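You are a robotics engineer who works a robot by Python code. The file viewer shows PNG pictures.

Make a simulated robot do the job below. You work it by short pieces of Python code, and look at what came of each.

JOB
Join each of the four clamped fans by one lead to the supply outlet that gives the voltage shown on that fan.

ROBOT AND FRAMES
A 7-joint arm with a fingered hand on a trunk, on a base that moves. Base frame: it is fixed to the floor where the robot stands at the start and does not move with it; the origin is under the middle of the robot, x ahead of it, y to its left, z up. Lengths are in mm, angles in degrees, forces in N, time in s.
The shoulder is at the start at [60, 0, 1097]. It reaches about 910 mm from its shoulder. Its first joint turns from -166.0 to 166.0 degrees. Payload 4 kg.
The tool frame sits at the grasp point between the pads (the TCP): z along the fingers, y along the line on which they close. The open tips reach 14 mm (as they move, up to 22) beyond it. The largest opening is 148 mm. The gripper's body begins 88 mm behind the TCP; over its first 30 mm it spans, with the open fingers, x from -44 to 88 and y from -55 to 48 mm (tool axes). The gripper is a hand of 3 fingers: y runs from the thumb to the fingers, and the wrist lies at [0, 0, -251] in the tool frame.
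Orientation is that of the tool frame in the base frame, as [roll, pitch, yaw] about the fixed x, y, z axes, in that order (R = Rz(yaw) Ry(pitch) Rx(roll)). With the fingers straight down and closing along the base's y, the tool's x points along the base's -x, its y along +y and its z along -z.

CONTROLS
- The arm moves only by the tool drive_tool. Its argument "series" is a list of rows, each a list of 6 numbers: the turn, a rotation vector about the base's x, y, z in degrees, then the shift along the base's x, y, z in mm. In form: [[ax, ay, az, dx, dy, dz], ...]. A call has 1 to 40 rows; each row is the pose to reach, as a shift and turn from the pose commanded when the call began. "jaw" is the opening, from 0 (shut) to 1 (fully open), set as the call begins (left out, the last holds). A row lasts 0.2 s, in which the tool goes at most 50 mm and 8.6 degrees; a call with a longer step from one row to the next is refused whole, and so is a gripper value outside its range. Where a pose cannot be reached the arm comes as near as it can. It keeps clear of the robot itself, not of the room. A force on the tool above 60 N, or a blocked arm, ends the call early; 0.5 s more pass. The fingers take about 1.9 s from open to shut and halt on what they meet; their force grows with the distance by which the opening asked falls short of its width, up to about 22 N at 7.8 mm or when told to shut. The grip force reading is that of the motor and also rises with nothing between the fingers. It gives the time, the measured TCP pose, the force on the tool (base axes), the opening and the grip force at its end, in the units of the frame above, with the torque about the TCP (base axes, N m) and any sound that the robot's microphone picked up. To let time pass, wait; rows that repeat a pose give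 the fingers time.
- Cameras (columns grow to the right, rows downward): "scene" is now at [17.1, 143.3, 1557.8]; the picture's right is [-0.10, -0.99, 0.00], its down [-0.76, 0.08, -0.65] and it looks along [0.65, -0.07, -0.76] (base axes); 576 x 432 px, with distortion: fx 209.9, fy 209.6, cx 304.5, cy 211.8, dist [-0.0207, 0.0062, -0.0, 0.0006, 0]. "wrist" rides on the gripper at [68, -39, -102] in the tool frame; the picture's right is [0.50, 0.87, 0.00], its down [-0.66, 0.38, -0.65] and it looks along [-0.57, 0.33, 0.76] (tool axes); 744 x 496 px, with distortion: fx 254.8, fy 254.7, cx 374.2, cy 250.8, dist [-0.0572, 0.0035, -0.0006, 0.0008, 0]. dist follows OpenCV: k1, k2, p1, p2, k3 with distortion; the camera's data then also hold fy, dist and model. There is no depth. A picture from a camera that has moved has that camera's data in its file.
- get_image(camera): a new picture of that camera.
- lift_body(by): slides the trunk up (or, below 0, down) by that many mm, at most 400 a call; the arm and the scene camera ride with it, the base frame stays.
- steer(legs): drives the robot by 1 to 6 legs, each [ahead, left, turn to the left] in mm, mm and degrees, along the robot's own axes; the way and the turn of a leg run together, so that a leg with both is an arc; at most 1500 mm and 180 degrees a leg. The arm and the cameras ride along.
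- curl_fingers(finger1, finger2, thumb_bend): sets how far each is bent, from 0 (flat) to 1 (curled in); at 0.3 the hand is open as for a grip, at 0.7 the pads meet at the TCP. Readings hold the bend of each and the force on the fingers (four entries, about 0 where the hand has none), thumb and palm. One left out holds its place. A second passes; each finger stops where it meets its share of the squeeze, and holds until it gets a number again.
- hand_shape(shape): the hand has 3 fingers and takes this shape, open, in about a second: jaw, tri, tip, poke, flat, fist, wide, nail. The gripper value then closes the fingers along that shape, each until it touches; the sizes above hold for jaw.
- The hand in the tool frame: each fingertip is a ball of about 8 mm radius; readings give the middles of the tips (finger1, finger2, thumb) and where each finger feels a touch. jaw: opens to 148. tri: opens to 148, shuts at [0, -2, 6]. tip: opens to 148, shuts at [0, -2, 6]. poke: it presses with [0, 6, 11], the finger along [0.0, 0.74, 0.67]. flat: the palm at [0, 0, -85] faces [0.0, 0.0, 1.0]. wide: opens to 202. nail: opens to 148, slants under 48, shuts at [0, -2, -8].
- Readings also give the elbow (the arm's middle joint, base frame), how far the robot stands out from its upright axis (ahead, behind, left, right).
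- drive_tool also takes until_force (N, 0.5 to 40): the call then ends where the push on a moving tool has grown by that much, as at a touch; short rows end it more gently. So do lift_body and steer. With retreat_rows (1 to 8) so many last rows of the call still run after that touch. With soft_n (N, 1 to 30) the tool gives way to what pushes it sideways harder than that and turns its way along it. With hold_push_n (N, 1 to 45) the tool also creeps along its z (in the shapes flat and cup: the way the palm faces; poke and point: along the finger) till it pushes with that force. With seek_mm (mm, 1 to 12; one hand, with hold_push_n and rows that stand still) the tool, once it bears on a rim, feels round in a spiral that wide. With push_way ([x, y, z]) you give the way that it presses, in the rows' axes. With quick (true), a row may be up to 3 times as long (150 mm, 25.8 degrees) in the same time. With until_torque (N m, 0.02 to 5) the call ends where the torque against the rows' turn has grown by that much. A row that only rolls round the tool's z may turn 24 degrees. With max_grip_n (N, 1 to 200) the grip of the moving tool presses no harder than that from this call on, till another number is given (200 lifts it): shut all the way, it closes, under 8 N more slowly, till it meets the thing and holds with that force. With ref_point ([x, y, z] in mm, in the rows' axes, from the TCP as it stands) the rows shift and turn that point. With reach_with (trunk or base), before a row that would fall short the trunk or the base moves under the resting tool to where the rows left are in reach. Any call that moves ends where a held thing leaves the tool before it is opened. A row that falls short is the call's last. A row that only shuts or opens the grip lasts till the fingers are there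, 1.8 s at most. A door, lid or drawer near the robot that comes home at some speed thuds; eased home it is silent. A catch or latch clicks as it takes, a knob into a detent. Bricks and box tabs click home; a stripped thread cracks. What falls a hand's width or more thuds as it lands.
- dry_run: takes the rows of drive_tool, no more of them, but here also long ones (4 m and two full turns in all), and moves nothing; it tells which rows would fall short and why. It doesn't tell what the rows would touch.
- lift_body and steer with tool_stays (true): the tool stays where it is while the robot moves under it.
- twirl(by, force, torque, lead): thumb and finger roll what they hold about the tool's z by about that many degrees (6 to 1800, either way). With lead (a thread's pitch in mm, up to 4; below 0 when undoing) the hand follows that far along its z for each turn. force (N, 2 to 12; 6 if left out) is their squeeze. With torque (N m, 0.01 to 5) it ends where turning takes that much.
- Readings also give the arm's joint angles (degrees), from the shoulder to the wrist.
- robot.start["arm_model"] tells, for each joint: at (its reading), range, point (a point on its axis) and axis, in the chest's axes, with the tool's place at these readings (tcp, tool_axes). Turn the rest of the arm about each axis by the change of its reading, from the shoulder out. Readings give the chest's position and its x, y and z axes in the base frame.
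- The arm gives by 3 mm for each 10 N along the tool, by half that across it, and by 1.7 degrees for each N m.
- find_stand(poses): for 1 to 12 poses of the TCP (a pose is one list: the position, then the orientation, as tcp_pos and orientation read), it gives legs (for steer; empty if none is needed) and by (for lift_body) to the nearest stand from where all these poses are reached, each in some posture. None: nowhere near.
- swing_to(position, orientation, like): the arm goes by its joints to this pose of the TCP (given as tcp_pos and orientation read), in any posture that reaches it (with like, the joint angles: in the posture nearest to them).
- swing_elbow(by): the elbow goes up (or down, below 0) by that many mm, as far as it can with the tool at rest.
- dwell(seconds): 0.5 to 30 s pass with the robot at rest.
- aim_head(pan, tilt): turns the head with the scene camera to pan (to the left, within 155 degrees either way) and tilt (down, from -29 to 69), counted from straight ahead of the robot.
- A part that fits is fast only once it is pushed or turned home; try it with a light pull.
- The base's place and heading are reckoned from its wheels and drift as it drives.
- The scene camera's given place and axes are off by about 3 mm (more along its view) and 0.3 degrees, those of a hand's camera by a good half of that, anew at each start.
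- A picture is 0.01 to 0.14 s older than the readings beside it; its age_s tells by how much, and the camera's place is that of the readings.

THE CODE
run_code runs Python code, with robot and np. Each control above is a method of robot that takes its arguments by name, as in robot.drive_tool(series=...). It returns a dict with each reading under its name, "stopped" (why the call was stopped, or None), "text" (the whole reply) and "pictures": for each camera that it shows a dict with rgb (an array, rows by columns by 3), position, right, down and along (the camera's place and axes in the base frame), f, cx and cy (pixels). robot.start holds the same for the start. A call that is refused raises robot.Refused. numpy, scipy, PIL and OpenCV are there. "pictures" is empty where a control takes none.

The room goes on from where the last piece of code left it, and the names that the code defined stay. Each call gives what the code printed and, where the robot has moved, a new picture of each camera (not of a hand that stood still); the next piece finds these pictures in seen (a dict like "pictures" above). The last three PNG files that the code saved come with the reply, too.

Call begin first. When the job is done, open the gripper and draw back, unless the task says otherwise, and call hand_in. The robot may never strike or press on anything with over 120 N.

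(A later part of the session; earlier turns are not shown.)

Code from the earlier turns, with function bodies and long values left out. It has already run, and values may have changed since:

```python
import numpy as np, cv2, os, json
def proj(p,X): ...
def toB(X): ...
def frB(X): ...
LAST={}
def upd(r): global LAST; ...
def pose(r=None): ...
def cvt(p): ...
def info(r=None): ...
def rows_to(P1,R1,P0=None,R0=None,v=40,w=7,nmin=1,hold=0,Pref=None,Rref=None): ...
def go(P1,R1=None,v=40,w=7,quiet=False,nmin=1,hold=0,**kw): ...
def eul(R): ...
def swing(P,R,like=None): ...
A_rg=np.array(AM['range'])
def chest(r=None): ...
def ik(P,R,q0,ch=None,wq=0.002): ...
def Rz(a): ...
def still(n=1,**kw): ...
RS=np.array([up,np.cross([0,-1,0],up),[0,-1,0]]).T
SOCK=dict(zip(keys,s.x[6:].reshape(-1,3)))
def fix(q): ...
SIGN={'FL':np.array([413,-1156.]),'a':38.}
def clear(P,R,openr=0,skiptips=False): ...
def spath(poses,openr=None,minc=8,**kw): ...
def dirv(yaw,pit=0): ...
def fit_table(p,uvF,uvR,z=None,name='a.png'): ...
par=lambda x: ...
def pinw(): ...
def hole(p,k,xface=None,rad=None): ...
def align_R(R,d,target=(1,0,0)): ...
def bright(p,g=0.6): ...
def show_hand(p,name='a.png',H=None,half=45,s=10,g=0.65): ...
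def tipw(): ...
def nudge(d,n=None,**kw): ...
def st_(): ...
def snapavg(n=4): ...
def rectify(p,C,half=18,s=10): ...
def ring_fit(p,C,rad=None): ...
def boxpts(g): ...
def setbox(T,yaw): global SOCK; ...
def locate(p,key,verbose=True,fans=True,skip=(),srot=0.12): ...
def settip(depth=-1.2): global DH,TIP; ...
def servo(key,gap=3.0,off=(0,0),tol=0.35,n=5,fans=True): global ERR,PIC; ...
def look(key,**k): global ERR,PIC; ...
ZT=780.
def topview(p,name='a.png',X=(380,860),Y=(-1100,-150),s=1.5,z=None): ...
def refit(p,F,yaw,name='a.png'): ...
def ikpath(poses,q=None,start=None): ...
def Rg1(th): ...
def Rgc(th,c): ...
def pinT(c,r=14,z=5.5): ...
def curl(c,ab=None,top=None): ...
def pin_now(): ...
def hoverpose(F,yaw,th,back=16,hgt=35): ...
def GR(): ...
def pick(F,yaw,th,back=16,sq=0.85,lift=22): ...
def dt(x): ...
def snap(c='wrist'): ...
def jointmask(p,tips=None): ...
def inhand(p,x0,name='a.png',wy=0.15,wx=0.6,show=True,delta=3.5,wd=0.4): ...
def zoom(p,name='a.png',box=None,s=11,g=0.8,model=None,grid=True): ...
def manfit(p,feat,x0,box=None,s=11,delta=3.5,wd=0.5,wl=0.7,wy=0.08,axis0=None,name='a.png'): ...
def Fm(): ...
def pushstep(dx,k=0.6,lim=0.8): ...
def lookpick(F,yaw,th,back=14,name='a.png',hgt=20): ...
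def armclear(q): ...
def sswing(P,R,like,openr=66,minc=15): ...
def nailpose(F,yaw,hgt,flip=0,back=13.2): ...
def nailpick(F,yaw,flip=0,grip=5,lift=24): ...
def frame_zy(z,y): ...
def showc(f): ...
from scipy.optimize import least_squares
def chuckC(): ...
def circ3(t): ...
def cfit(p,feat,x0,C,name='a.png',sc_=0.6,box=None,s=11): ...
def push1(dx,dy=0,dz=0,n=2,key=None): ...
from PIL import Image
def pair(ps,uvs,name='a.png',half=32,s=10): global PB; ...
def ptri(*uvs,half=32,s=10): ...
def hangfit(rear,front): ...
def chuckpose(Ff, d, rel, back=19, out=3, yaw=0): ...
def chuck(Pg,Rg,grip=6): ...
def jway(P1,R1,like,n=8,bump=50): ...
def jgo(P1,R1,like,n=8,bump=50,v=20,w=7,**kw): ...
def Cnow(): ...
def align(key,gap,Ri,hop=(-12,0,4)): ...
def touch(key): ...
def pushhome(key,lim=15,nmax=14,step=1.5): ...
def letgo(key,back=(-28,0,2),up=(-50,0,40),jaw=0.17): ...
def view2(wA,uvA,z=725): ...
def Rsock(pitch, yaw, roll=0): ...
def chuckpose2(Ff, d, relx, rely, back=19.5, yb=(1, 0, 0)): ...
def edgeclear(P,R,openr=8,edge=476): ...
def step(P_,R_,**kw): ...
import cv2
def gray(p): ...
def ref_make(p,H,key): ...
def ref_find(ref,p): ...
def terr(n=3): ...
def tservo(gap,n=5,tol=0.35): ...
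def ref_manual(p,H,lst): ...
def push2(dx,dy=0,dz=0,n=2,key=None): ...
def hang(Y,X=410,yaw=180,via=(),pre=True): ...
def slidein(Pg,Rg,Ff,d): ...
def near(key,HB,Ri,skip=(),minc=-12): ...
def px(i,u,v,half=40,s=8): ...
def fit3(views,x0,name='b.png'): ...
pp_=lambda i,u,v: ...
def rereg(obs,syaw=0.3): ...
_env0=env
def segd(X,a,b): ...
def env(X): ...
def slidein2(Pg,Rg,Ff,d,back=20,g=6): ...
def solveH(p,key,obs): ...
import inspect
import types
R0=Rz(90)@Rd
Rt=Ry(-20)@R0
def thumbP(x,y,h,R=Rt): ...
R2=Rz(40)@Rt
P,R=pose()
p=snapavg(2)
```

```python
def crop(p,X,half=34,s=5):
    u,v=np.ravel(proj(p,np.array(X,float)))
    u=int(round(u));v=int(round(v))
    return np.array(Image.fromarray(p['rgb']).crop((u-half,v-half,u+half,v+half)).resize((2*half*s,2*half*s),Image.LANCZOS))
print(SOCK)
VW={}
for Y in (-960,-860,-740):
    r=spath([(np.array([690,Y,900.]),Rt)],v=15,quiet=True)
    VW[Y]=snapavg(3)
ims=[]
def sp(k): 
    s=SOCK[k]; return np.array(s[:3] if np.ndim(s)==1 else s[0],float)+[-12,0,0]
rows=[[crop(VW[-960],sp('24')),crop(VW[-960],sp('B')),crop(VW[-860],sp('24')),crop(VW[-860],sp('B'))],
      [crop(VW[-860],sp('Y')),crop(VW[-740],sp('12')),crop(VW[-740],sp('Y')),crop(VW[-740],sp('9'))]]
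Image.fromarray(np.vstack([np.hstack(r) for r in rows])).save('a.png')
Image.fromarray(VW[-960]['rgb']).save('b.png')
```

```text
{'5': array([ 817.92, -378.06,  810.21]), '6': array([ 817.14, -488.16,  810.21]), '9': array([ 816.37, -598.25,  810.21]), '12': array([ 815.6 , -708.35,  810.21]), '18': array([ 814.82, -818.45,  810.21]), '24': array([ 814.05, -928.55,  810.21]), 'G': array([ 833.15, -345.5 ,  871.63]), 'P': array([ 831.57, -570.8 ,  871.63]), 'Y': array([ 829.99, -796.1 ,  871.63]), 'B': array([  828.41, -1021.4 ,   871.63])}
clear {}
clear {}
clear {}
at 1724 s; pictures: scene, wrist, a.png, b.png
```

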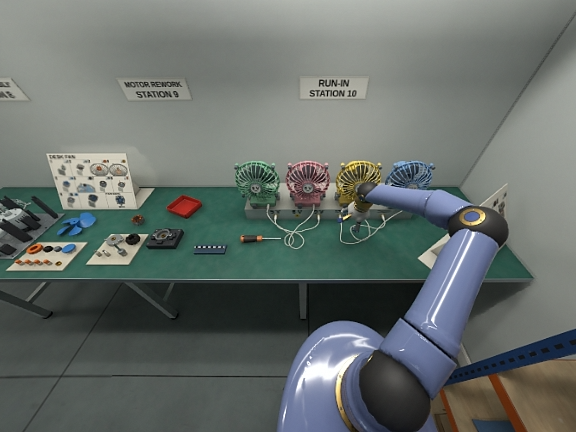

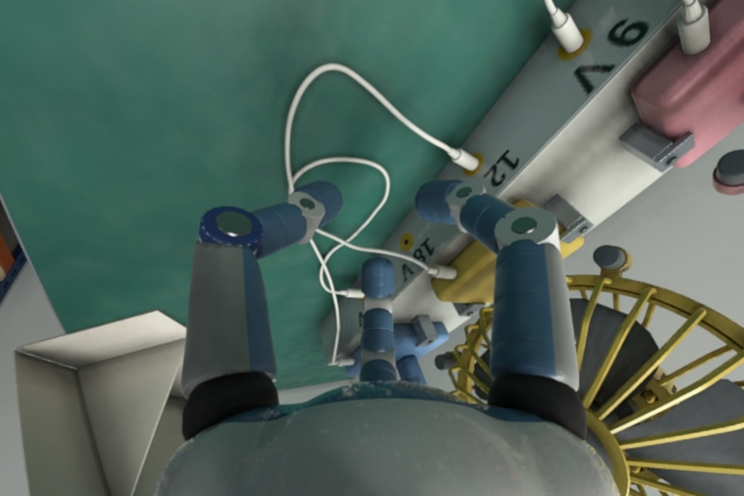

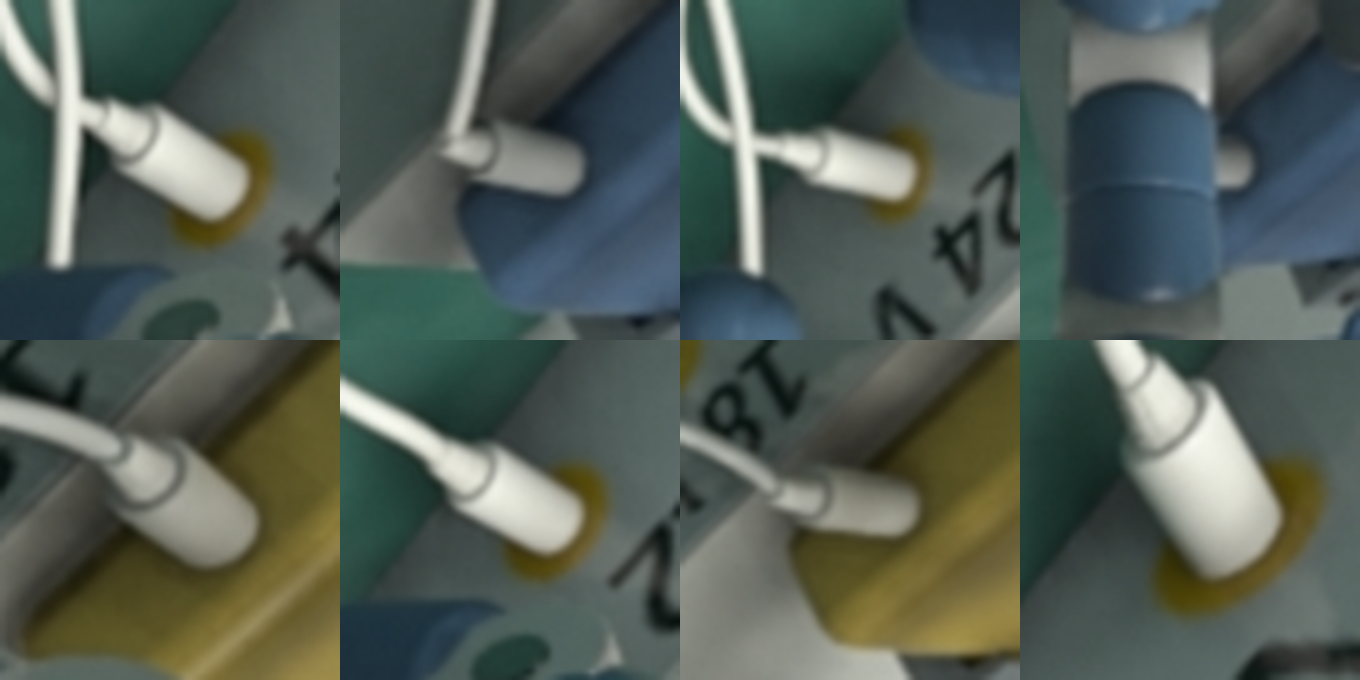

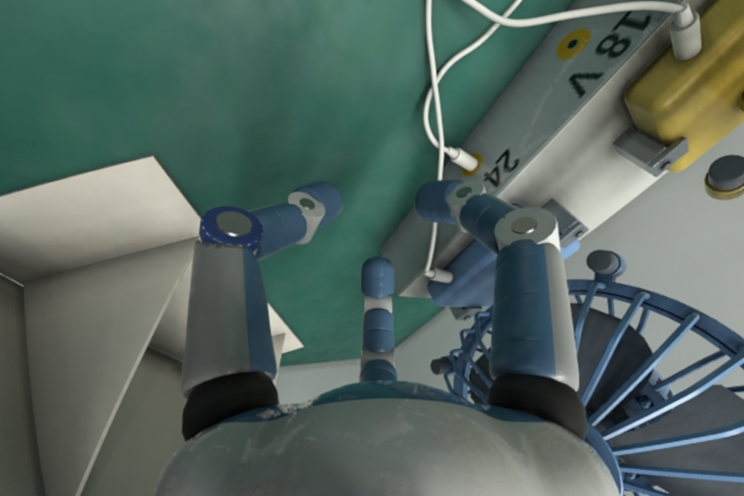

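```python
for Y in (-630,-520,-410):
    r=spath([(np.array([690,Y,900.]),Rt)],v=15,quiet=True)
    VW[Y]=snapavg(3)
rows=[[crop(VW[-630],sp('P')),crop(VW[-520],sp('P')),crop(VW[-630],sp('9')),crop(VW[-520],sp('9'))],
      [crop(VW[-520],sp('5')),crop(VW[-410],sp('5')),crop(VW[-410],sp('G')),crop(VW[-410],sp('P'))]]
Image.fromarray(np.vstack([np.hstack(r) for r in rows])).save('a.png')
Image.fromarray(VW[-520]['rgb']).save('b.png')
info()
```

```text
clear {}
clear {}
clear {}
t 1729.7 stop None P [ 690.49 -410.3   899.9 ] x [0.01 1.   0.  ] y [ 0.94 -0.01  0.35] z [ 0.35 -0.   -0.94]
  F [-0.04 -0.09 -0.2 ] T [ 0.01 -0.03  0.  ] w 44.5 gf 0.1 ff [0.0, 0.0, 0.1, 0.0, 0.0, 0.0] tips [[26.3, 15.2, 6.1], [-25.1, 15.2, 6.0], [-0.1, -29.6, 5.2]]
  q [3.6, 67.3, 59.7, 75.0, -78.1, 60.5, 68.2] elbow [ 421.95 -659.85 1229.7 ] base [  43.04 -675.98] 0.2 chest z 1116.7 []
at 1730 s; pictures: scene, wrist, a.png, b.png
```

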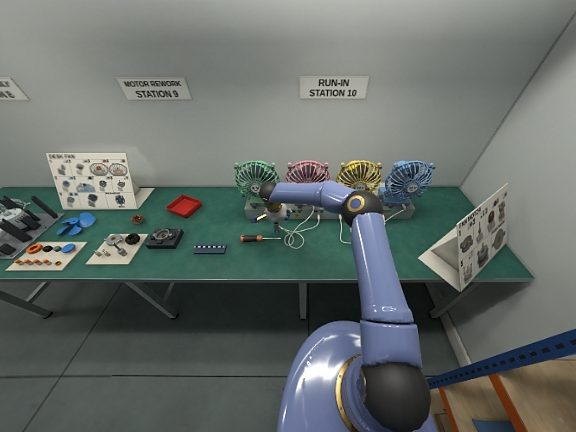

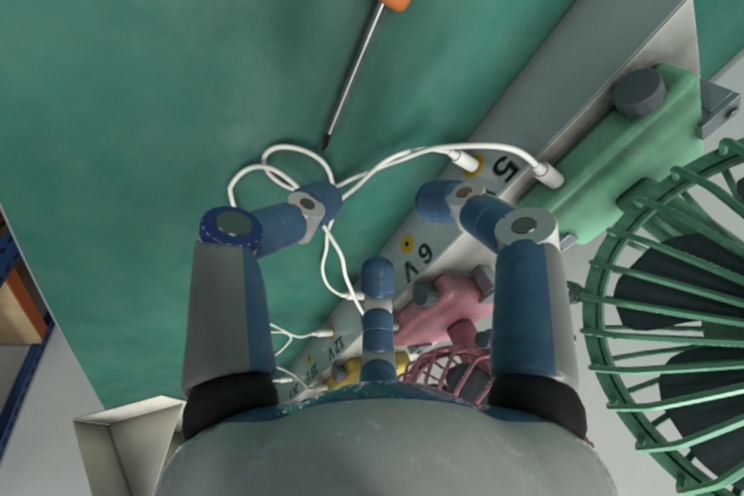

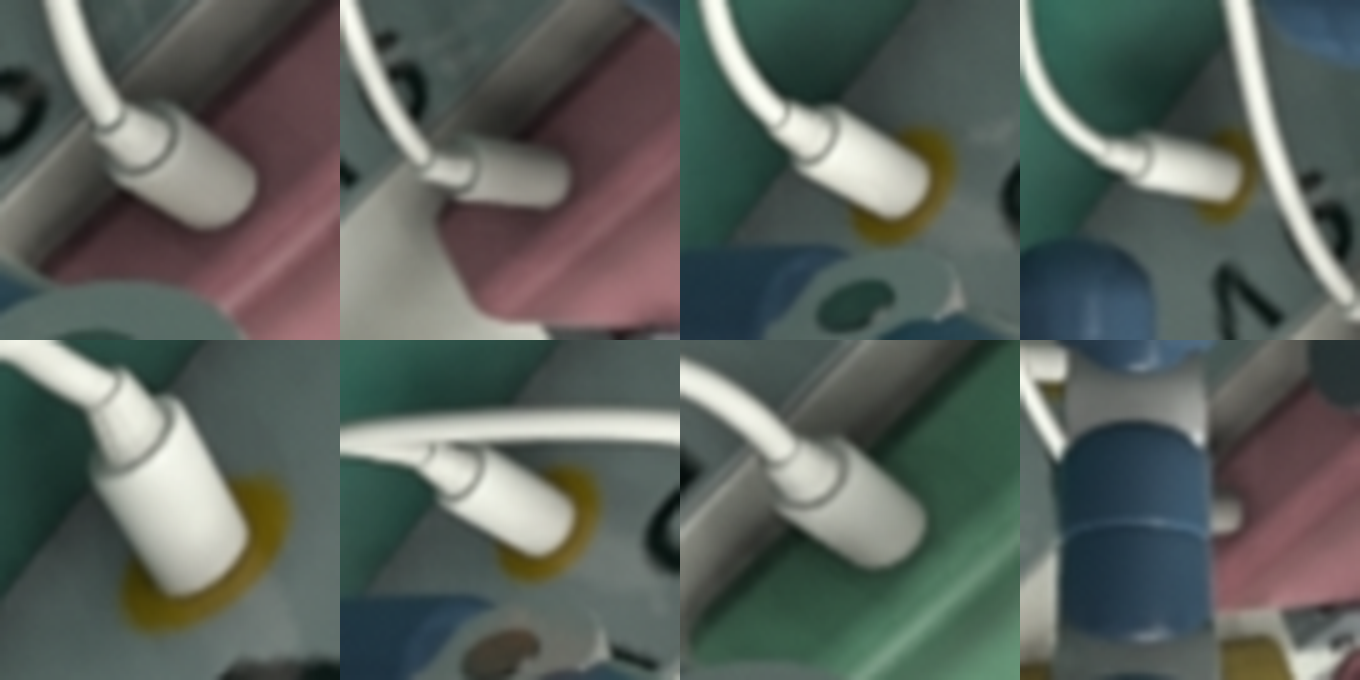

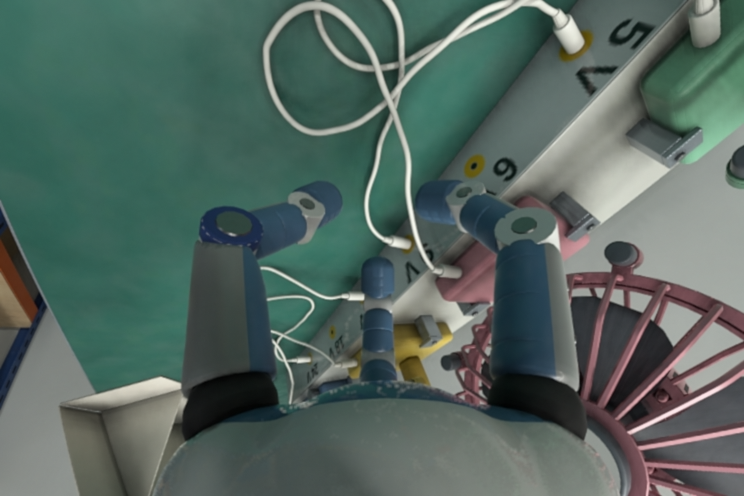

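```python
r=spath([(np.array([560,-700,1000.]),R0)],v=20,quiet=True)
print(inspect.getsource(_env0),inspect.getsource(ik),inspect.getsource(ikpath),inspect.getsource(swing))
r=upd(robot.aim_head(pan=-35,tilt=45))
ps=snap('scene')
acc=ps['rgb'].astype(float)
for i in range(3): acc+=snap('scene')['rgb']
ps['rgb']=np.round(acc/4).astype(np.uint8)
topview(ps,'a.png',X=(300,950),Y=(-1600,-600),s=1.2)
print(robot.start['arm_model'])
```

```text
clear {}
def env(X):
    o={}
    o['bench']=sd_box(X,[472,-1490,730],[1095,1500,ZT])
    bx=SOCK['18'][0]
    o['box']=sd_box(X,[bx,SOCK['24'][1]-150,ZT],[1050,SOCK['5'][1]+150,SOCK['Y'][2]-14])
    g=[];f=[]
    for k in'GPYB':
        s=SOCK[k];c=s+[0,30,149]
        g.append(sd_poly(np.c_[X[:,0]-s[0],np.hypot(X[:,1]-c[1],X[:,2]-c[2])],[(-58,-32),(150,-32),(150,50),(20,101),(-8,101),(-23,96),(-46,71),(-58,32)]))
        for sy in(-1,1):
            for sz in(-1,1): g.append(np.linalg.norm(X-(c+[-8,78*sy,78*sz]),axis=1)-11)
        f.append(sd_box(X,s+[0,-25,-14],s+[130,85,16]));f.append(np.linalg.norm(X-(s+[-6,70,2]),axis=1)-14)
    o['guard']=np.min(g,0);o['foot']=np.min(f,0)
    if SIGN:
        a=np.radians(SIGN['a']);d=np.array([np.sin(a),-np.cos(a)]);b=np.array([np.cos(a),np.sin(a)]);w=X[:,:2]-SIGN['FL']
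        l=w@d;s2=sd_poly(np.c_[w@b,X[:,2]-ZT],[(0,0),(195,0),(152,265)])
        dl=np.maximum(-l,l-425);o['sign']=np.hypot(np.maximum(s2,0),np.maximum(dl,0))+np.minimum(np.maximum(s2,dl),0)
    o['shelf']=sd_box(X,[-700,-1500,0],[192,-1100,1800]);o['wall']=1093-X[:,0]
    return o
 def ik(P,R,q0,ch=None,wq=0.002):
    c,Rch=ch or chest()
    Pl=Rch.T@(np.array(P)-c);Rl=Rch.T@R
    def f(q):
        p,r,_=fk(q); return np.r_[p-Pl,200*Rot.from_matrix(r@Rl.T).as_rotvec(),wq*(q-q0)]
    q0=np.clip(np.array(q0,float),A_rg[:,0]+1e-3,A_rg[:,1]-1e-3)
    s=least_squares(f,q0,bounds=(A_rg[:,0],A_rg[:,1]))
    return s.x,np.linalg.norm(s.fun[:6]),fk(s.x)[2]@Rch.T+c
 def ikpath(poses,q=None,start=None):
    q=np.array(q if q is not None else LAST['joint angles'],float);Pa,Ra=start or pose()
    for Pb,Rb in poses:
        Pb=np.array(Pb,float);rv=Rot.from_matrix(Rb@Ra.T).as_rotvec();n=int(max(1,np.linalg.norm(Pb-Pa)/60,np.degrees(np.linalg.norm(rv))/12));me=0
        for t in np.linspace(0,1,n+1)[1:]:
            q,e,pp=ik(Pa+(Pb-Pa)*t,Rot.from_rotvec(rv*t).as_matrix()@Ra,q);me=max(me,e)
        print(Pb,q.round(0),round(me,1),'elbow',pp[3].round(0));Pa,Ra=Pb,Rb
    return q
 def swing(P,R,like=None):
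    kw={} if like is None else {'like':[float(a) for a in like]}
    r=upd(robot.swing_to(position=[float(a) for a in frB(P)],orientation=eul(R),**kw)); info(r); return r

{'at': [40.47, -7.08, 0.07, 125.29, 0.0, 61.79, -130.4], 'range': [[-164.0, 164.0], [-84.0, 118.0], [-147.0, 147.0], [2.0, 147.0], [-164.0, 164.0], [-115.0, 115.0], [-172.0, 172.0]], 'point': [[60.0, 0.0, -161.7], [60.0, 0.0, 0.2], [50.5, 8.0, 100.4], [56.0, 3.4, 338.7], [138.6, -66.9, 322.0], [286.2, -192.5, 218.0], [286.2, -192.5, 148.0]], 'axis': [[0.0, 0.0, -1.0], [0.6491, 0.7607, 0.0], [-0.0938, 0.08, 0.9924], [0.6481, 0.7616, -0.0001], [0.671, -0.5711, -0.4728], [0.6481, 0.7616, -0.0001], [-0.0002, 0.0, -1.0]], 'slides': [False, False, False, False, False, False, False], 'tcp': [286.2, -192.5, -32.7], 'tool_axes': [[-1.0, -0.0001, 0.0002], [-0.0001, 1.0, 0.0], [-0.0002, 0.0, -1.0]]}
at 1735 s; pictures: scene, wrist, a.png
```

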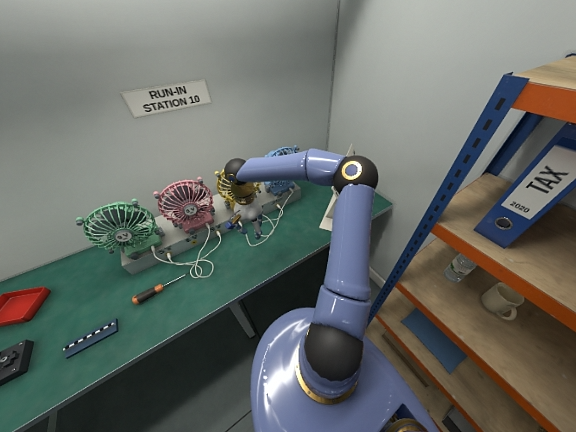

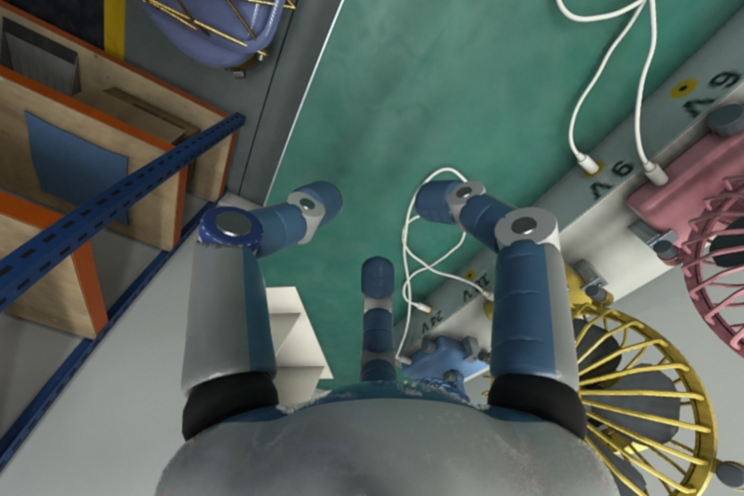

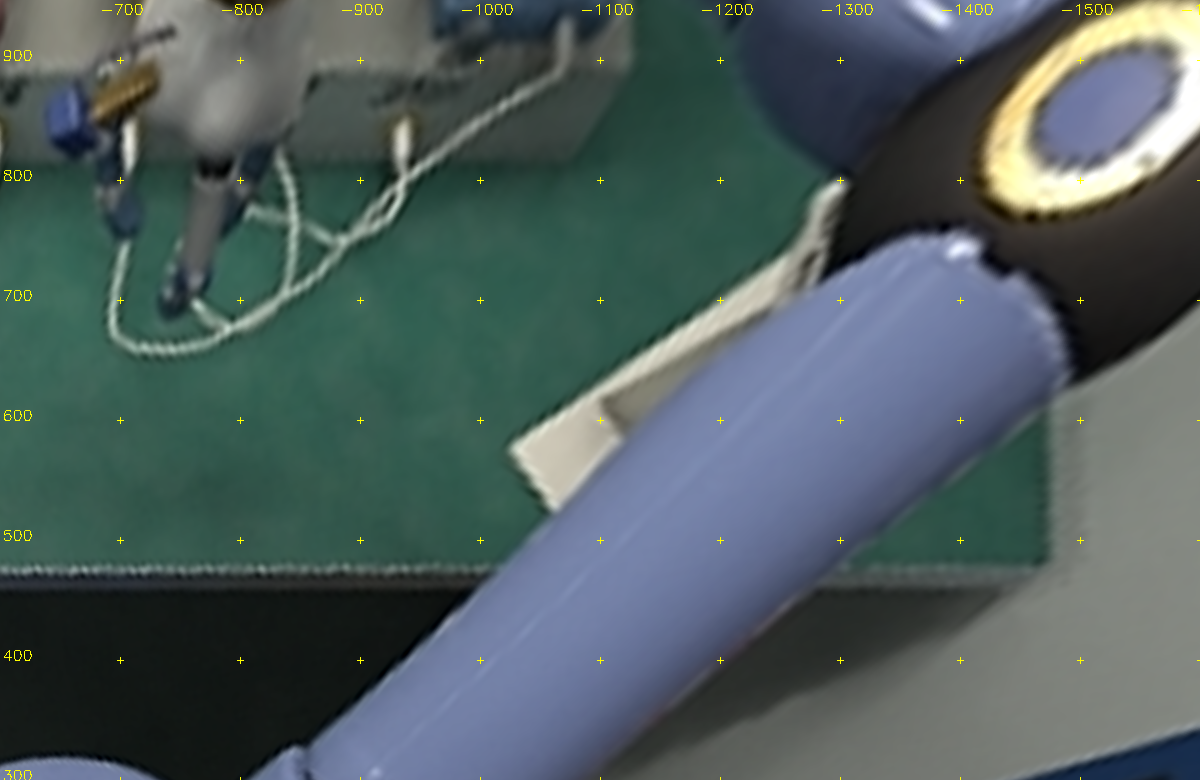

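```python
Rc38=Rz(38)@RS
PG=np.array([502,-1150,905.]);PA=PG-110*Rc38[:,2]
rng=np.random.default_rng(0)
sols=[]
for i in range(60):
    q0=rng.uniform(A_rg[:,0],A_rg[:,1])
    q,e,pp=ik(PA,Rc38,q0)
    if e<1: sols.append((q,pp[3],armclear(q)[0]))
for q,el,a in sorted(sols,key=lambda s:s[0][0]): print(q.round(0),el.round(0),a)
print(LAST['joint angles'])
```

```text
[ -84.  -84. -139.  132.  -29.  -95.    9.] [   90. -1012.  1125.] {'shelf_arm': 27.7}
[ -84.  -84. -139.  132.  -29.  -95.    9.] [   90. -1012.  1125.] {'shelf_arm': 27.7}
[ -84.  -84. -139.  132.  -29.  -95.    9.] [   90. -1012.  1125.] {'shelf_arm': 27.7}
[ -30.  118.  -58.  132. -137.   58.  -33.] [ 365. -554.  942.] {}
[ -30.  118.  -58.  132. -137.   58.  -33.] [ 365. -554.  942.] {}
[-30. 118. -58. 132.  43. -58. 147.] [ 365. -554.  942.] {}
[-30. 118. -58. 132.  43. -58. 147.] [ 365. -554.  942.] {}
[-29. 116. -57. 132.  43. -60. 145.] [ 375. -558.  954.] {}
[ -19.  103.  -53.  132. -138.   71.  -48.] [ 417. -594. 1021.] {}
[-19. 102. -52. 132.  42. -72. 131.] [ 418. -597. 1025.] {}
[-18. 101. -52. 132.  42. -73. 130.] [ 421. -601. 1032.] {}
[ -17.  100.  -51.  132. -139.   74.  -51.] [ 424. -606. 1038.] {}
[ -12.   94.  -48.  132. -140.   79.  -57.] [ 434. -630. 1068.] {}
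[ -5.  87. -43. 132.  37. -85. 115.] [ 440. -667. 1107.] {}
[  25.   69.  -19.  132. -160.  102.  -97.] [ 394. -820. 1207.] {}
[  31.   67.  -14.  132. -164.  104. -102.] [ 377. -846. 1215.] {}
[  31.   67.  -14.  132. -164.  104. -102.] [ 377. -846. 1215.] {}
[  35.   66.  -11.  132.   13. -105.   74.] [ 364. -863. 1220.] {}
[  44.   65.   -2.  132.    7. -107.   64.] [ 330. -899. 1225.] {}
[  51.   65.    3.  132.    3. -107.   58.] [ 308. -920. 1225.] {}
[  52.   65.    4.  132.    2. -107.   57.] [ 303. -925. 1224.] {}
[  55.   66.    7.  132.   -0. -107.   54.] [ 291. -934. 1223.] {}
[  78.   72.   26.  132.  164.  104. -150.] [ 187. -993. 1190.] {'shelf_arm': 46.5}
[  78.   72.   26.  132.  164.  104. -150.] [ 187. -993. 1190.] {'shelf_arm': 46.5}
[  78.   72.   26.  132.  164.  104. -150.] [ 187. -994. 1189.] {'shelf_arm': 46.2}
[  81.   74.   29.  132.  -18. -103.   26.] [  170. -1000.  1181.] {'shelf_arm': 40.4}
[  86.   77.   33.  132.  -22. -101.   21.] [  145. -1006.  1166.] {'shelf_arm': 33.7}
[ 90.  79.  36. 132. -25. -99.  16.] [  122. -1010.  1150.] {'shelf_arm': 29.6}
[ 93.  82.  39. 132. -27. -97.  13.] [  105. -1012.  1137.] {'shelf_arm': 28.0}
[  97.   84.   41.  132.  151.   95. -171.] [   87. -1012.  1123.] {'shelf_arm': 27.7}
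[ 97.  85.  41. 132. -29. -95.   8.] [   85. -1012.  1120.] {'shelf_arm': 27.8}
[110.  98.  50. 132. 143.  84. 172.] [  15. -993. 1045.] {'shelf_arm': 46.8}
[110.  99.  51. 132. -37. -84.  -8.] [  15. -993. 1044.] {'shelf_arm': 47.0}
[124. 117.  57. 132. -42. -69. -26.] [ -35. -934.  949.] {}
[125. 118.  58. 132. -43. -68. -28.] [ -37. -928.  942.] {}
[125. 118.  58. 132. 137.  68. 152.] [ -37. -928.  942.] {}
[125. 118.  58. 132. 137.  68. 152.] [ -37. -928.  942.] {}
[125. 118.  58. 132. 137.  68. 152.] [ -37. -928.  942.] {}
[54.1, 53.0, 78.9, 100.6, -54.3, 74.7, 37.5]
at 1735 s; pictures: none, as the robot has not moved
```

```python
route=[(PG,Rc38),([512,-1060,905],Rz(24)@RS),([520,-960,905],Rz(14)@RS),([530,-800,905],Rz(4)@RS),([565,-778,905],RS),([565,-680,905],RS)]
for s in ([44,65,-2,132,7,-107,64],[-19,102,-52,132,42,-72,131],[25,69,-19,132,-160,102,-97]):
    q,e,pp=ik(PA,Rc38,np.array(s,float));print('start',q.round(0))
    ikpath(route,q=q,start=(PA,Rc38))
PB=np.array([540,-930,960.]);RB=Rz(20)@RS
for s in ([44,65,-2,132,7,-107,64],[20,70,-20,125,30,-95,80]):
    q,e,pp=ik(PB,RB,np.array(s,float));print(q.round(0),e,pp[3].round(0),armclear(q)[0],clear(PB,RB,40))
    q0=np.array(LAST['joint angles'])
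    for t in np.linspace(0,1,9):
        a,P_,R_=armclear(q0+(q-q0)*t);print('  ',P_.round(0),R_[:,2].round(2),a,clear(P_,R_,20))
```

```text
start [  45.   65.   -2.  132.    7. -107.   64.]
[  502. -1150.   905.] [ 45.  65.  -4. 112.   5. -87.  63.] 0.0 elbow [ 326. -903. 1226.]
[  512. -1060.   905.] [ 37.  65.  10. 117.  33. -97.  54.] 0.0 elbow [ 362. -861. 1226.]
[ 520. -960.  905.] [  28.   69.   22.  115.   55. -108.   50.] 0.0 elbow [ 395. -816. 1208.]
[ 530. -800.  905.] [   6.   72.   27.  100.   85. -115.   49.] 0.0 elbow [ 433. -689. 1188.]
[ 565. -778.  905.] [   1.   75.   25.   87.   88. -115.   41.] 0.0 elbow [ 436. -663. 1171.]
[ 565. -680.  905.] [ -16.   77.   19.   76.  101. -115.   38.] 0.0 elbow [ 422. -572. 1160.]
start [-19. 102. -52. 132.  42. -72. 131.]
[  502. -1150.   905.] [ -7. 102. -62. 112.  34. -62. 127.] 0.0 elbow [ 429. -664. 1032.]
[  512. -1060.   905.] [-26.  94. -54. 117.  60. -42. 104.] 0.0 elbow [ 415. -553. 1075.]
[ 520. -960.  905.] [-32.  79. -41. 115.  93. -50.  66.] 0.0 elbow [ 399. -517. 1155.]
[ 530. -800.  905.] [-38.  72. -25. 100. 120. -73.  40.] 0.0 elbow [ 372. -484. 1191.]
[ 565. -778.  905.] [-35.  75. -24.  87. 125. -81.  31.] 0.0 elbow [ 384. -496. 1174.]
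[ 565. -680.  905.] [-40.  77. -19.  76. 130. -92.  27.] 0.0 elbow [ 366. -466. 1160.]
start [  25.   69.  -19.  132. -160.  102.  -97.]
[  502. -1150.   905.] [  26.   70.  -24.  112. -164.   84.  -98.] 0.0 elbow [ 390. -830. 1204.]
[  512. -1060.   905.] [  16.   65.  -11.  117. -135.   85. -111.] 0.0 elbow [ 408. -769. 1225.]
[ 520. -960.  905.] [   8.   65.    1.  115. -111.   91. -121.] 0.0 elbow [ 419. -718. 1228.]
[ 530. -800.  905.] [  -4.   69.   15.  100.  -87.  105. -130.] 0.0 elbow [ 427. -639. 1206.]
[ 565. -778.  905.] [  -6.   73.   15.   87.  -85.  107. -139.] 0.0 elbow [ 430. -628. 1184.]
[ 565. -680.  905.] [ -16.   77.   19.   76.  -79.  115. -142.] 0.0 elbow [ 422. -572. 1160.]
[ 22. 118.   0.  33. -15. -16. 154.] 601.5038886000858 [1005.  114.  756.] {'bench_arm': -84.0, 'box_arm': 37.7, 'wall_arm': 12.3} {}
   [1164.  -18.  670.] [-0.87 -0.5  -0.  ] {'bench_arm': 17.0, 'wall_arm': -337.1} {'wall': -338.4}
   [1132.  -93.  659.] [-0.84 -0.5  -0.21] {'bench_arm': 4.8, 'wall_arm': -300.1} {'bench': 37.5, 'wall': -299.2}
   [1087. -170.  664.] [-0.78 -0.54 -0.33] {'bench_arm': -10.0, 'wall_arm': -244.6} {'bench': -7.2, 'wall': -239.0}
   [1029. -242.  684.] [-0.71 -0.6  -0.36] {'bench_arm': -27.1, 'wall_arm': -186.1} {'bench': -31.0, 'box': 45.4, 'wall': -164.7}
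   [ 960. -303.  718.] [-0.66 -0.69 -0.3 ] {'bench_arm': -46.3, 'wall_arm': -147.7} {'bench': -64.3, 'box': -14.1, 'wall': -84.0}
   [ 893. -348.  762.] [-0.62 -0.77 -0.18] {'bench_arm': -67.1, 'box_arm': 59.1, 'wall_arm': -106.1} {'bench': -46.4, 'box': -51.1, 'foot': 28.0, 'wall': -4.6}
   [ 838. -378.  807.] [-0.55 -0.84 -0.04] {'bench_arm': -72.7, 'box_arm': 44.5, 'wall_arm': -62.2} {'bench': -20.5, 'box': -74.1, 'guard': 53.7, 'foot': -15.2}
   [ 805. -398.  842.] [-0.44 -0.9   0.09] {'bench_arm': -80.5, 'box_arm': 38.6, 'wall_arm': -17.0} {'bench': -10.2, 'box': -69.6, 'guard': 22.0, 'foot': -28.0}
   [ 795. -412.  853.] [-0.27 -0.95  0.15] {'bench_arm': -84.0, 'box_arm': 37.7, 'wall_arm': 12.3} {'bench': -14.8, 'box': -63.8, 'guard': 20.7, 'foot': -23.7}
[ 22. 118.   0.  33. -15. -16. 154.] 601.5038732552223 [1005.  114.  756.] {'bench_arm': -84.0, 'box_arm': 37.7, 'wall_arm': 12.3} {}
   [1164.  -18.  670.] [-0.87 -0.5  -0.  ] {'bench_arm': 17.0, 'wall_arm': -337.1} {'wall': -338.4}
   [1132.  -93.  659.] [-0.84 -0.5  -0.21] {'bench_arm': 4.8, 'wall_arm': -300.1} {'bench': 37.5, 'wall': -299.2}
   [1087. -170.  664.] [-0.78 -0.54 -0.33] {'bench_arm': -10.0, 'wall_arm': -244.5} {'bench': -7.2, 'wall': -239.0}
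   [1029. -242.  684.] [-0.71 -0.6  -0.36] {'bench_arm': -27.1, 'wall_arm': -186.1} {'bench': -31.1, 'box': 45.4, 'wall': -164.7}
   [ 960. -303.  718.] [-0.66 -0.69 -0.3 ] {'bench_arm': -46.3, 'wall_arm': -147.7} {'bench': -64.3, 'box': -14.2, 'wall': -84.0}
   [ 893. -348.  762.] [-0.62 -0.77 -0.18] {'bench_arm': -67.1, 'box_arm': 59.1, 'wall_arm': -106.1} {'bench': -46.4, 'box': -51.1, 'foot': 28.0, 'wall': -4.6}
   [ 838. -378.  807.] [-0.55 -0.84 -0.04] {'bench_arm': -72.7, 'box_arm': 44.5, 'wall_arm': -62.2} {'bench': -20.4, 'box': -74.1, 'guard': 53.6, 'foot': -15.3}
   [ 805. -398.  842.] [-0.44 -0.9   0.09] {'bench_arm': -80.5, 'box_arm': 38.6, 'wall_arm': -17.0} {'bench': -10.2, 'box': -69.6, 'guard': 22.0, 'foot': -28.0}
   [ 795. -412.  853.] [-0.27 -0.95  0.15] {'bench_arm': -84.0, 'box_arm': 37.7, 'wall_arm': 12.3} {'bench': -14.8, 'box': -63.8, 'guard': 20.7, 'foot': -23.7}
at 1735 s; pictures: none, as the robot has not moved
```

```python
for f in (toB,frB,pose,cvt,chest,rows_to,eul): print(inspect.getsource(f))
mine={'RB','PB','PG','PA','TH','R2','Rt','R0','sp','crop','route','rows','acc','VW','HZ','ps','sols','rng','Rc38','f','s','q','e','a','el','ims','th','thumbP','t','Y','p1','q0','pp'}
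import dis
for k,v in list(globals().items()):
    if isinstance(v,types.FunctionType) and v.__globals__ is globals():
        def names(c):
            o={i.argval for i in dis.get_instructions(c) if i.opname=='LOAD_GLOBAL'}
            for cc in c.co_consts:
                if isinstance(cc,types.CodeType): o|=names(cc)
            return o
        n=names(v.__code__)&mine
        if n: print(k,n)
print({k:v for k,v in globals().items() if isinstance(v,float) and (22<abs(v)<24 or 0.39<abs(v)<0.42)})
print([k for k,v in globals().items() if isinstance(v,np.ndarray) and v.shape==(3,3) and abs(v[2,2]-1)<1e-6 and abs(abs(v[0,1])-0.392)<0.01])
print(ps.keys())
```

```text
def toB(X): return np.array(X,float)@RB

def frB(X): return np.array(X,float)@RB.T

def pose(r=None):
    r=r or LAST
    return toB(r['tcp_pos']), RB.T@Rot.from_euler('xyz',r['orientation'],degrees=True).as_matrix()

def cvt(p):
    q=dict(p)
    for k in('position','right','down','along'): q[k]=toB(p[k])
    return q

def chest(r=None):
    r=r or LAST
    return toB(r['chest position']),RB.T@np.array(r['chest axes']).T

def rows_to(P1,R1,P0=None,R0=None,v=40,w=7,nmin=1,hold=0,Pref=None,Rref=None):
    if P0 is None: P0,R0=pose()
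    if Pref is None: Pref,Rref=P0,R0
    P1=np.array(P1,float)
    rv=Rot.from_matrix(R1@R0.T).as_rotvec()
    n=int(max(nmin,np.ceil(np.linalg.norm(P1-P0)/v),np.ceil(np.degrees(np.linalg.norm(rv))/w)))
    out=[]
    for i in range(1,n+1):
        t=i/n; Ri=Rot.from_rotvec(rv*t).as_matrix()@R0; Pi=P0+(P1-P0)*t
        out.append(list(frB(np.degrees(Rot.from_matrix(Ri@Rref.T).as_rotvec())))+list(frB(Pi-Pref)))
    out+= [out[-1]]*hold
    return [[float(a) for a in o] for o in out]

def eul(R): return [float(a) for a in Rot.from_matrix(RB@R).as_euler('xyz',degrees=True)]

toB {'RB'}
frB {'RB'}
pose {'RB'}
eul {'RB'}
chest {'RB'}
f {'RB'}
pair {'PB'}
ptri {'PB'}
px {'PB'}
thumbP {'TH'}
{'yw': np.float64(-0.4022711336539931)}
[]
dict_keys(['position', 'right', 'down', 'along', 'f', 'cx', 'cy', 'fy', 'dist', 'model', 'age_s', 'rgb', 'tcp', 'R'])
at 1735 s; pictures: none, as the robot has not moved
```

```python
RB=Rz(23.1)
print(pose()[0],ps['tcp'],np.abs(pose()[1]-ps['R']).max())
P_b=np.array([540,-930,960.]);R_b=Rz(20)@RS
for s in ([44,65,-2,132,7,-107,64],[-19,102,-52,132,42,-72,131],[0,70,-20,125,60,-80,70]):
    q,e,pp=ik(P_b,R_b,np.array(s,float));print(q.round(0),round(e,1),pp[3].round(0),armclear(q)[0],clear(P_b,R_b,40))
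    q0=np.array(LAST['joint angles'])
    for t in np.linspace(0,1,9):
        a,P_,R_=armclear(q0+(q-q0)*t);print('  ',P_.round(0),R_[:,2].round(2),a,clear(P_,R_,20))
```

```text
[ 560.99 -700.13  999.8 ] [ 560.99 -700.13  999.8 ] 0.0
[  31.   61.   29.  121.   52. -110.   44.] 0.0 [ 378. -816. 1252.] {} {}
   [ 560. -701.  999.] [ 0.  0. -1.] {} {}
   [ 584. -607.  972.] [ 0.1   0.35 -0.93] {} {}
   [ 623. -546.  968.] [ 0.27  0.57 -0.78] {} {}
   [ 674. -534.  966.] [ 0.51  0.6  -0.62] {} {}
   [ 720. -576.  952.] [ 0.74  0.42 -0.52] {} {'guard': 25.7}
   [ 737. -663.  926.] [ 0.87  0.08 -0.48] {} {'guard': 34.7}
   [ 708. -770.  906.] [ 0.84 -0.34 -0.43] {} {'guard': 58.2}
   [ 635. -870.  913.] [ 0.63 -0.72 -0.28] {} {}
   [ 540. -930.  960.] [ 0.34 -0.94  0.  ] {} {}
[-32.  66. -39. 121.  82. -56.  66.] 0.0 [ 384. -521. 1226.] {} {}
   [ 560. -701.  999.] [ 0.  0. -1.] {} {}
   [ 532. -601.  923.] [-0.14  0.26 -0.96] {} {}
   [ 510. -533.  859.] [-0.18  0.42 -0.89] {} {'bench': 50.1}
   [ 504. -510.  792.] [-0.11  0.46 -0.88] {} {'bench': -15.6}
   [ 511. -543.  725.] [ 0.03  0.33 -0.94] {} {'bench': -32.2}
   [ 526. -633.  683.] [ 0.19  0.03 -0.98] {} {'bench': -34.1}
   [ 543. -757.  702.] [ 0.33 -0.38 -0.86] {} {'bench': -31.1}
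   [ 553. -871.  800.] [ 0.4  -0.76 -0.52] {} {'bench': -10.1}
   [ 540. -930.  960.] [ 0.34 -0.94  0.  ] {} {}
[ -8.  56. -12. 121.  72. -79.  60.] 0.0 [ 399. -639. 1276.] {} {}
   [ 560. -701.  999.] [ 0.  0. -1.] {} {}
   [ 556. -603.  945.] [-0.03  0.29 -0.96] {} {}
   [ 564. -536.  904.] [ 0.02  0.48 -0.88] {} {}
   [ 589. -513.  863.] [ 0.18  0.53 -0.83] {} {'bench': 50.0}
   [ 621. -543.  817.] [ 0.38  0.4  -0.83] {} {'bench': 4.5}
   [ 641. -626.  783.] [ 0.55  0.09 -0.83] {} {'bench': -27.6}
   [ 636. -743.  787.] [ 0.6  -0.33 -0.73] {} {'bench': -21.4}
   [ 601. -858.  848.] [ 0.53 -0.72 -0.44] {} {'bench': 40.8}
   [ 540. -930.  960.] [ 0.34 -0.94  0.  ] {} {}
at 1735 s; pictures: none, as the robot has not moved
```

```python
r=upd(robot.aim_head(pan=-15,tilt=45))
P0,_=pose()
W=jway(P_b,R_b,[-8,56,-12,121,72,-79,60],8,0)
W=[(np.array([560,-700,1000.])*(1-t)+P_b*t+np.array([0,60,0])*np.sin(np.pi*t),w[1]) for w,t in zip(W,np.linspace(0,1,9)[1:])]
ikpath(W)
for i in (0,4):
    r=spath(W[i:i+4],v=20,w=7)
    if r['stopped']: break
r=upd(robot.hand_shape(shape='jaw'))
r=still(5,jaw=0.45);info()
```

```text
[ 557.5  -705.79  995.  ] [ 62.  61.  82.  98. -46.  73.  35.] 0.0 elbow [ 275. -918. 1276.]
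[ 555.   -715.07  990.  ] [ 69.  66.  83.  99. -39.  67.  41.] 0.0 elbow [ 246. -949. 1253.]
[ 552.5  -730.82  985.  ] [ 77.  64.  81. 107. -37.  54.  54.] 0.0 elbow [ 204. -963. 1261.]
[ 550. -755.  980.] [ 84.  52.  77. 118. -36.  34.  72.] 0.0 elbow [ 167. -939. 1317.]
[ 547.5  -788.32  975.  ] [ 74.  26.  58. 130. -34.   7.  92.] 0.0 elbow [ 177. -826. 1410.]
[ 545.   -830.07  970.  ] [ 13.  17.  -1. 138.  29. -20.  56.] 0.0 elbow [ 229. -704. 1429.]
[ 542.5  -878.29  965.  ] [  0.  32.  -5. 137.  55. -55.  53.] 0.0 elbow [ 310. -677. 1385.]
[ 540. -930.  960.] [ -5.  56.  -9. 121.  70. -82.  59.] 0.0 elbow [ 399. -653. 1278.]
clear {}
t 1739.1 stop None P [ 547.98 -755.36  980.2 ] x [0.8  0.32 0.52] y [ 0.47 -0.86 -0.2 ] z [ 0.38  0.4  -0.83]
  F [-0.54  0.01  0.6 ] T [0.02 0.01 0.03] w 44.5 gf 0.1 ff [0.0, 0.0, 0.0, 0.0, 0.0, 0.0] tips [[26.3, 15.2, 6.1], [-25.1, 15.2, 6.0], [-0.1, -29.6, 5.2]]
  q [84.4, 53.4, 77.7, 118.3, -37.9, 35.0, 72.6] elbow [ 164.26 -941.32 1310.8 ] base [  43.04 -675.98] 0.2 chest z 1117.5 []
clear {}
t 1743.1 stop None P [ 540.78 -929.5   958.9 ] x [0.47 0.17 0.87] y [-0.82 -0.29  0.5 ] z [ 0.34 -0.94  0.01]
  F [-0.16 -0.37  0.6 ] T [0.01 0.01 0.  ] w 44.5 gf 0.1 ff [0.0, 0.1, 0.0, 0.1, 0.1, 0.0] tips [[26.3, 15.2, 6.1], [-25.1, 15.2, 6.0], [-0.1, -29.6, 5.2]]
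  q [-31.3, 65.9, -37.2, 121.1, 82.2, -57.3, 66.0] elbow [ 385.85 -529.11 1225.7 ] base [  43.04 -675.98] 0.2 chest z 1117.0 []
t 1746.9 stop None P [ 540.88 -929.53  958.8 ] x [0.47 0.18 0.87] y [-0.82 -0.29  0.5 ] z [ 0.34 -0.94  0.01]
  F [ 0.24 -0.97 -0.4 ] T [0.   0.01 0.02] w 67.0 gf 0.1 ff [0.0, 0.0, 0.1, 0.1, 0.1, 0.0] tips [[36.7, 20.9, 6.2], [-36.4, 21.5, 6.2], [-0.1, -41.4, 6.1]]
  q [-31.3, 65.8, -37.2, 121.2, 82.1, -57.3, 66.1] elbow [ 387.35 -526.6  1229.5 ] base [  43.08 -675.89] 0.2 chest z 1116.9 []
at 1747 s; pictures: scene, wrist
```

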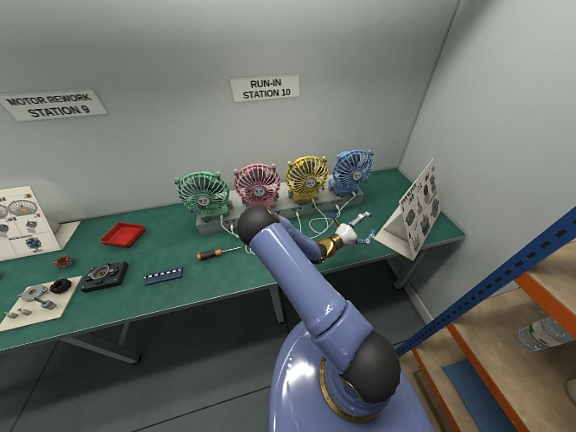

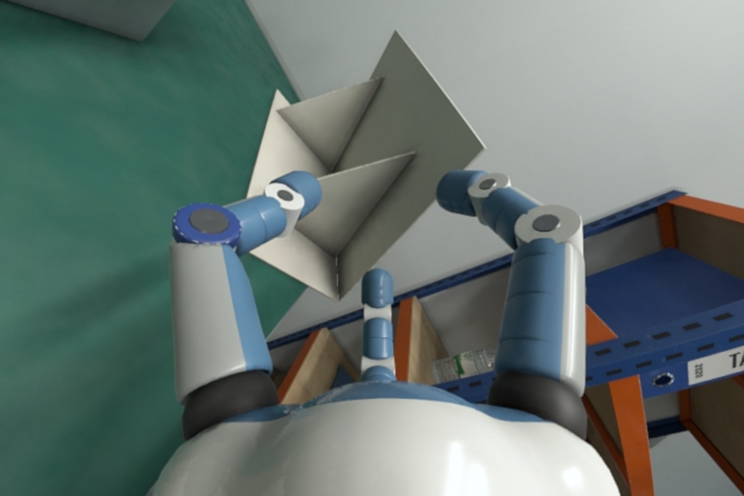

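```python
def savg(c,n=3):
    p=snap(c);a=p['rgb'].astype(float)
    for i in range(n-1): a+=snap(c)['rgb']
    p['rgb']=np.round(a/n).astype(np.uint8);return p
pw=savg('wrist');psc=savg('scene')
def cardpts(FL,a,L=425,D=190,H=265,T=152):
    d=np.array([np.sin(np.radians(a)),-np.cos(np.radians(a)),0]);b=np.array([np.cos(np.radians(a)),np.sin(np.radians(a)),0]);o=np.r_[FL,ZT+3]
    return dict(FL=o,FR=o+L*d,BL=o+D*b,BR=o+D*b+L*d,TL=o+T*b+[0,0,H-3],TR=o+T*b+L*d+[0,0,H-3])
def cardov(p,C,box,s,name):
    im=np.array(Image.fromarray(p['rgb']).crop(box).resize(((box[2]-box[0])*s,(box[3]-box[1])*s),Image.LANCZOS))
    for k,X in C.items():
        uv=(np.ravel(proj(p,X))-box[:2]+.5)*s-.5
        if np.all(np.abs(uv)<5000): cv2.circle(im,(int(uv[0]),int(uv[1])),4,(255,0,0),1);cv2.putText(im,k,(int(uv[0])+6,int(uv[1])),0,.5,(255,0,0))
    Image.fromarray(im).save(name)
C=cardpts(SIGN['FL'],SIGN['a'])
print({k:np.ravel(proj(pw,X)).round(1) for k,X in C.items()})
cardov(pw,C,(220,10,520,320),3,'a.png');cardov(psc,C,(360,145,470,275),7,'b.png')
```

```text
{'FL': array([338.4, 298.2]), 'FR': array([324.9, 145.9]), 'BL': array([235.6, 247.7]), 'BR': array([268.2,  79.2]), 'TL': array([486.7, 147.5]), 'TR': array([389.2,  15. ])}
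at 1747 s; pictures: a.png, b.png
```

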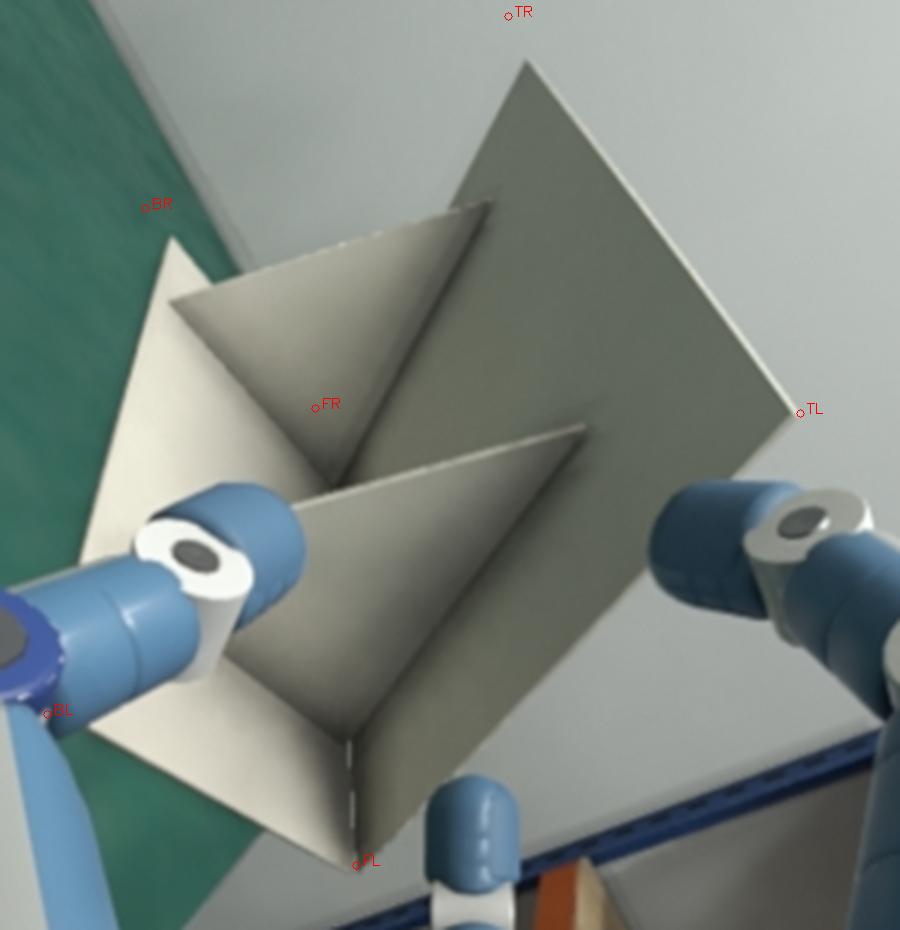

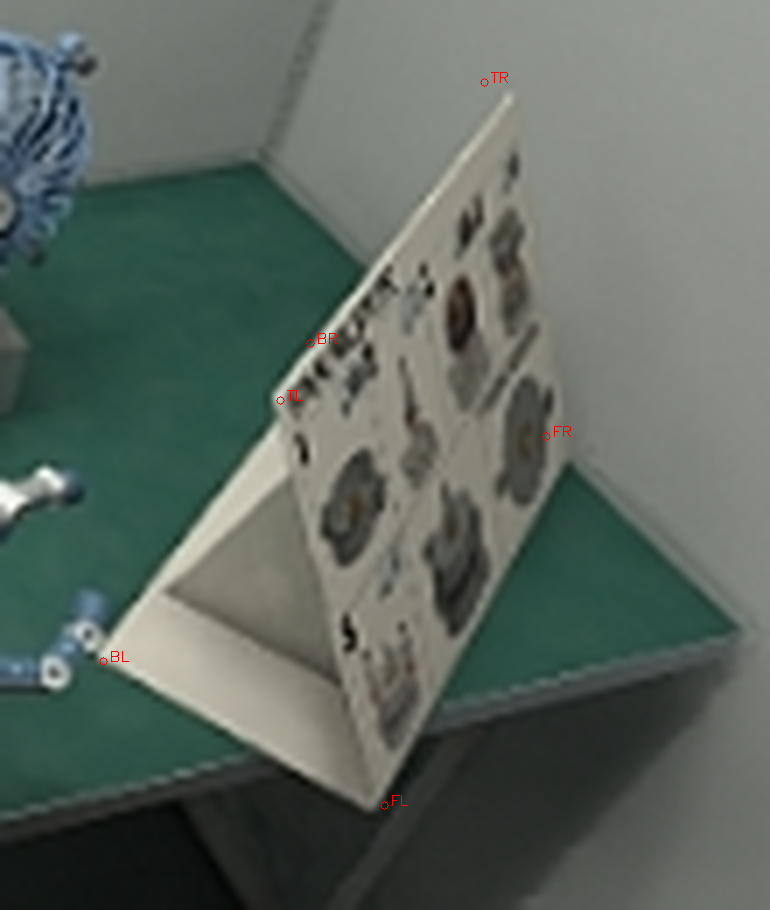

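```python
def uvz(x,y,box,s): return (np.array([x,y])+.5)/s-.5+box[:2]
bw=(220,10,520,320);bs=(360,145,470,275)
obs=[(pw,'FL',uvz(357,872,bw,3)),(pw,'TL',uvz(796,412,bw,3)),(pw,'TR',uvz(527,59,bw,3)),(pw,'BR',uvz(171,236,bw,3)),
     (psc,'FL',uvz(373,810,bs,7)),(psc,'TL',uvz(274,395,bs,7)),(psc,'TR',uvz(512,92,bs,7)),(psc,'FR',uvz(570,458,bs,7)),(psc,'BL',uvz(100,655,bs,7))]
def fitcard(obs,x0,dims=None):
    def ff(x):
        C=cardpts(x[:2],x[2],*(x[3:] if dims is None else dims));return np.concatenate([np.ravel(proj(p,C[k]))-uv for p,k,uv in obs])
    s=least_squares(ff,x0);print(s.x.round(1),s.fun.round(1));return s.x
xc=fitcard(obs,[421,-1143,38,425,190,265,152])
CD=xc[3:]
```

```text
[  419.5 -1137.2    34.8   419.    189.6   264.5   149. ] [-0.9  0.8 -0.  -0.4 -0.5 -0.2 -0.8  0.4  0.7  0.   1.3  0.7  0.8  0.6  0.2 -0.3  0.5  0.2]
at 1747 s; pictures: none, as the robot has not moved
```

```python
SIGN={'FL':xc[:2].copy(),'a':float(xc[2])}
def cardgrasp(FL,a,l=45,z=905):
    ar=np.radians(a);return np.r_[np.array(FL)+(z-783)/261.5*149*np.array([np.cos(ar),np.sin(ar)])+l*np.array([np.sin(ar),-np.cos(ar)]),z],Rz(a)@RS
P_g,R_g=cardgrasp(SIGN['FL'],SIGN['a'])
print(P_g)
P_a=P_g-85*R_g[:,2]
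ikpath([(P_a,R_g),(P_g,R_g)])
r=spath([(P_a,R_g)],v=12,w=4,minc=5)
```

```text
[  502.26 -1134.5    905.  ]
[  453.75 -1064.7    905.  ] [ -7.  84. -42. 129.  39. -79. 109.] 0.0 elbow [ 440. -658. 1126.]
[  502.26 -1134.5    905.  ] [  0.  85. -47. 114.  34. -70. 106.] 0.0 elbow [ 439. -701. 1124.]
clear {'sign': 26.5}
t 1750.3 stop None P [  454.01 -1064.36   905.1 ] x [0.41 0.28 0.86] y [-0.71 -0.5   0.5 ] z [ 0.57 -0.82 -0.  ]
  F [-0.45  0.73 -0.5 ] T [-0.01  0.01 -0.03] w 67.0 gf 0.0 ff [0.0, 0.0, 0.0, 0.0, 0.0, 0.0] tips [[36.7, 20.9, 6.2], [-36.4, 21.5, 6.2], [-0.1, -41.4, 6.1]]
  q [-9.7, 85.4, -44.8, 129.8, 39.5, -76.0, 112.0] elbow [ 437.34 -641.09 1112.2 ] base [  43.04 -675.98] 0.2 chest z 1111.8 []
at 1750 s; pictures: scene, wrist
```

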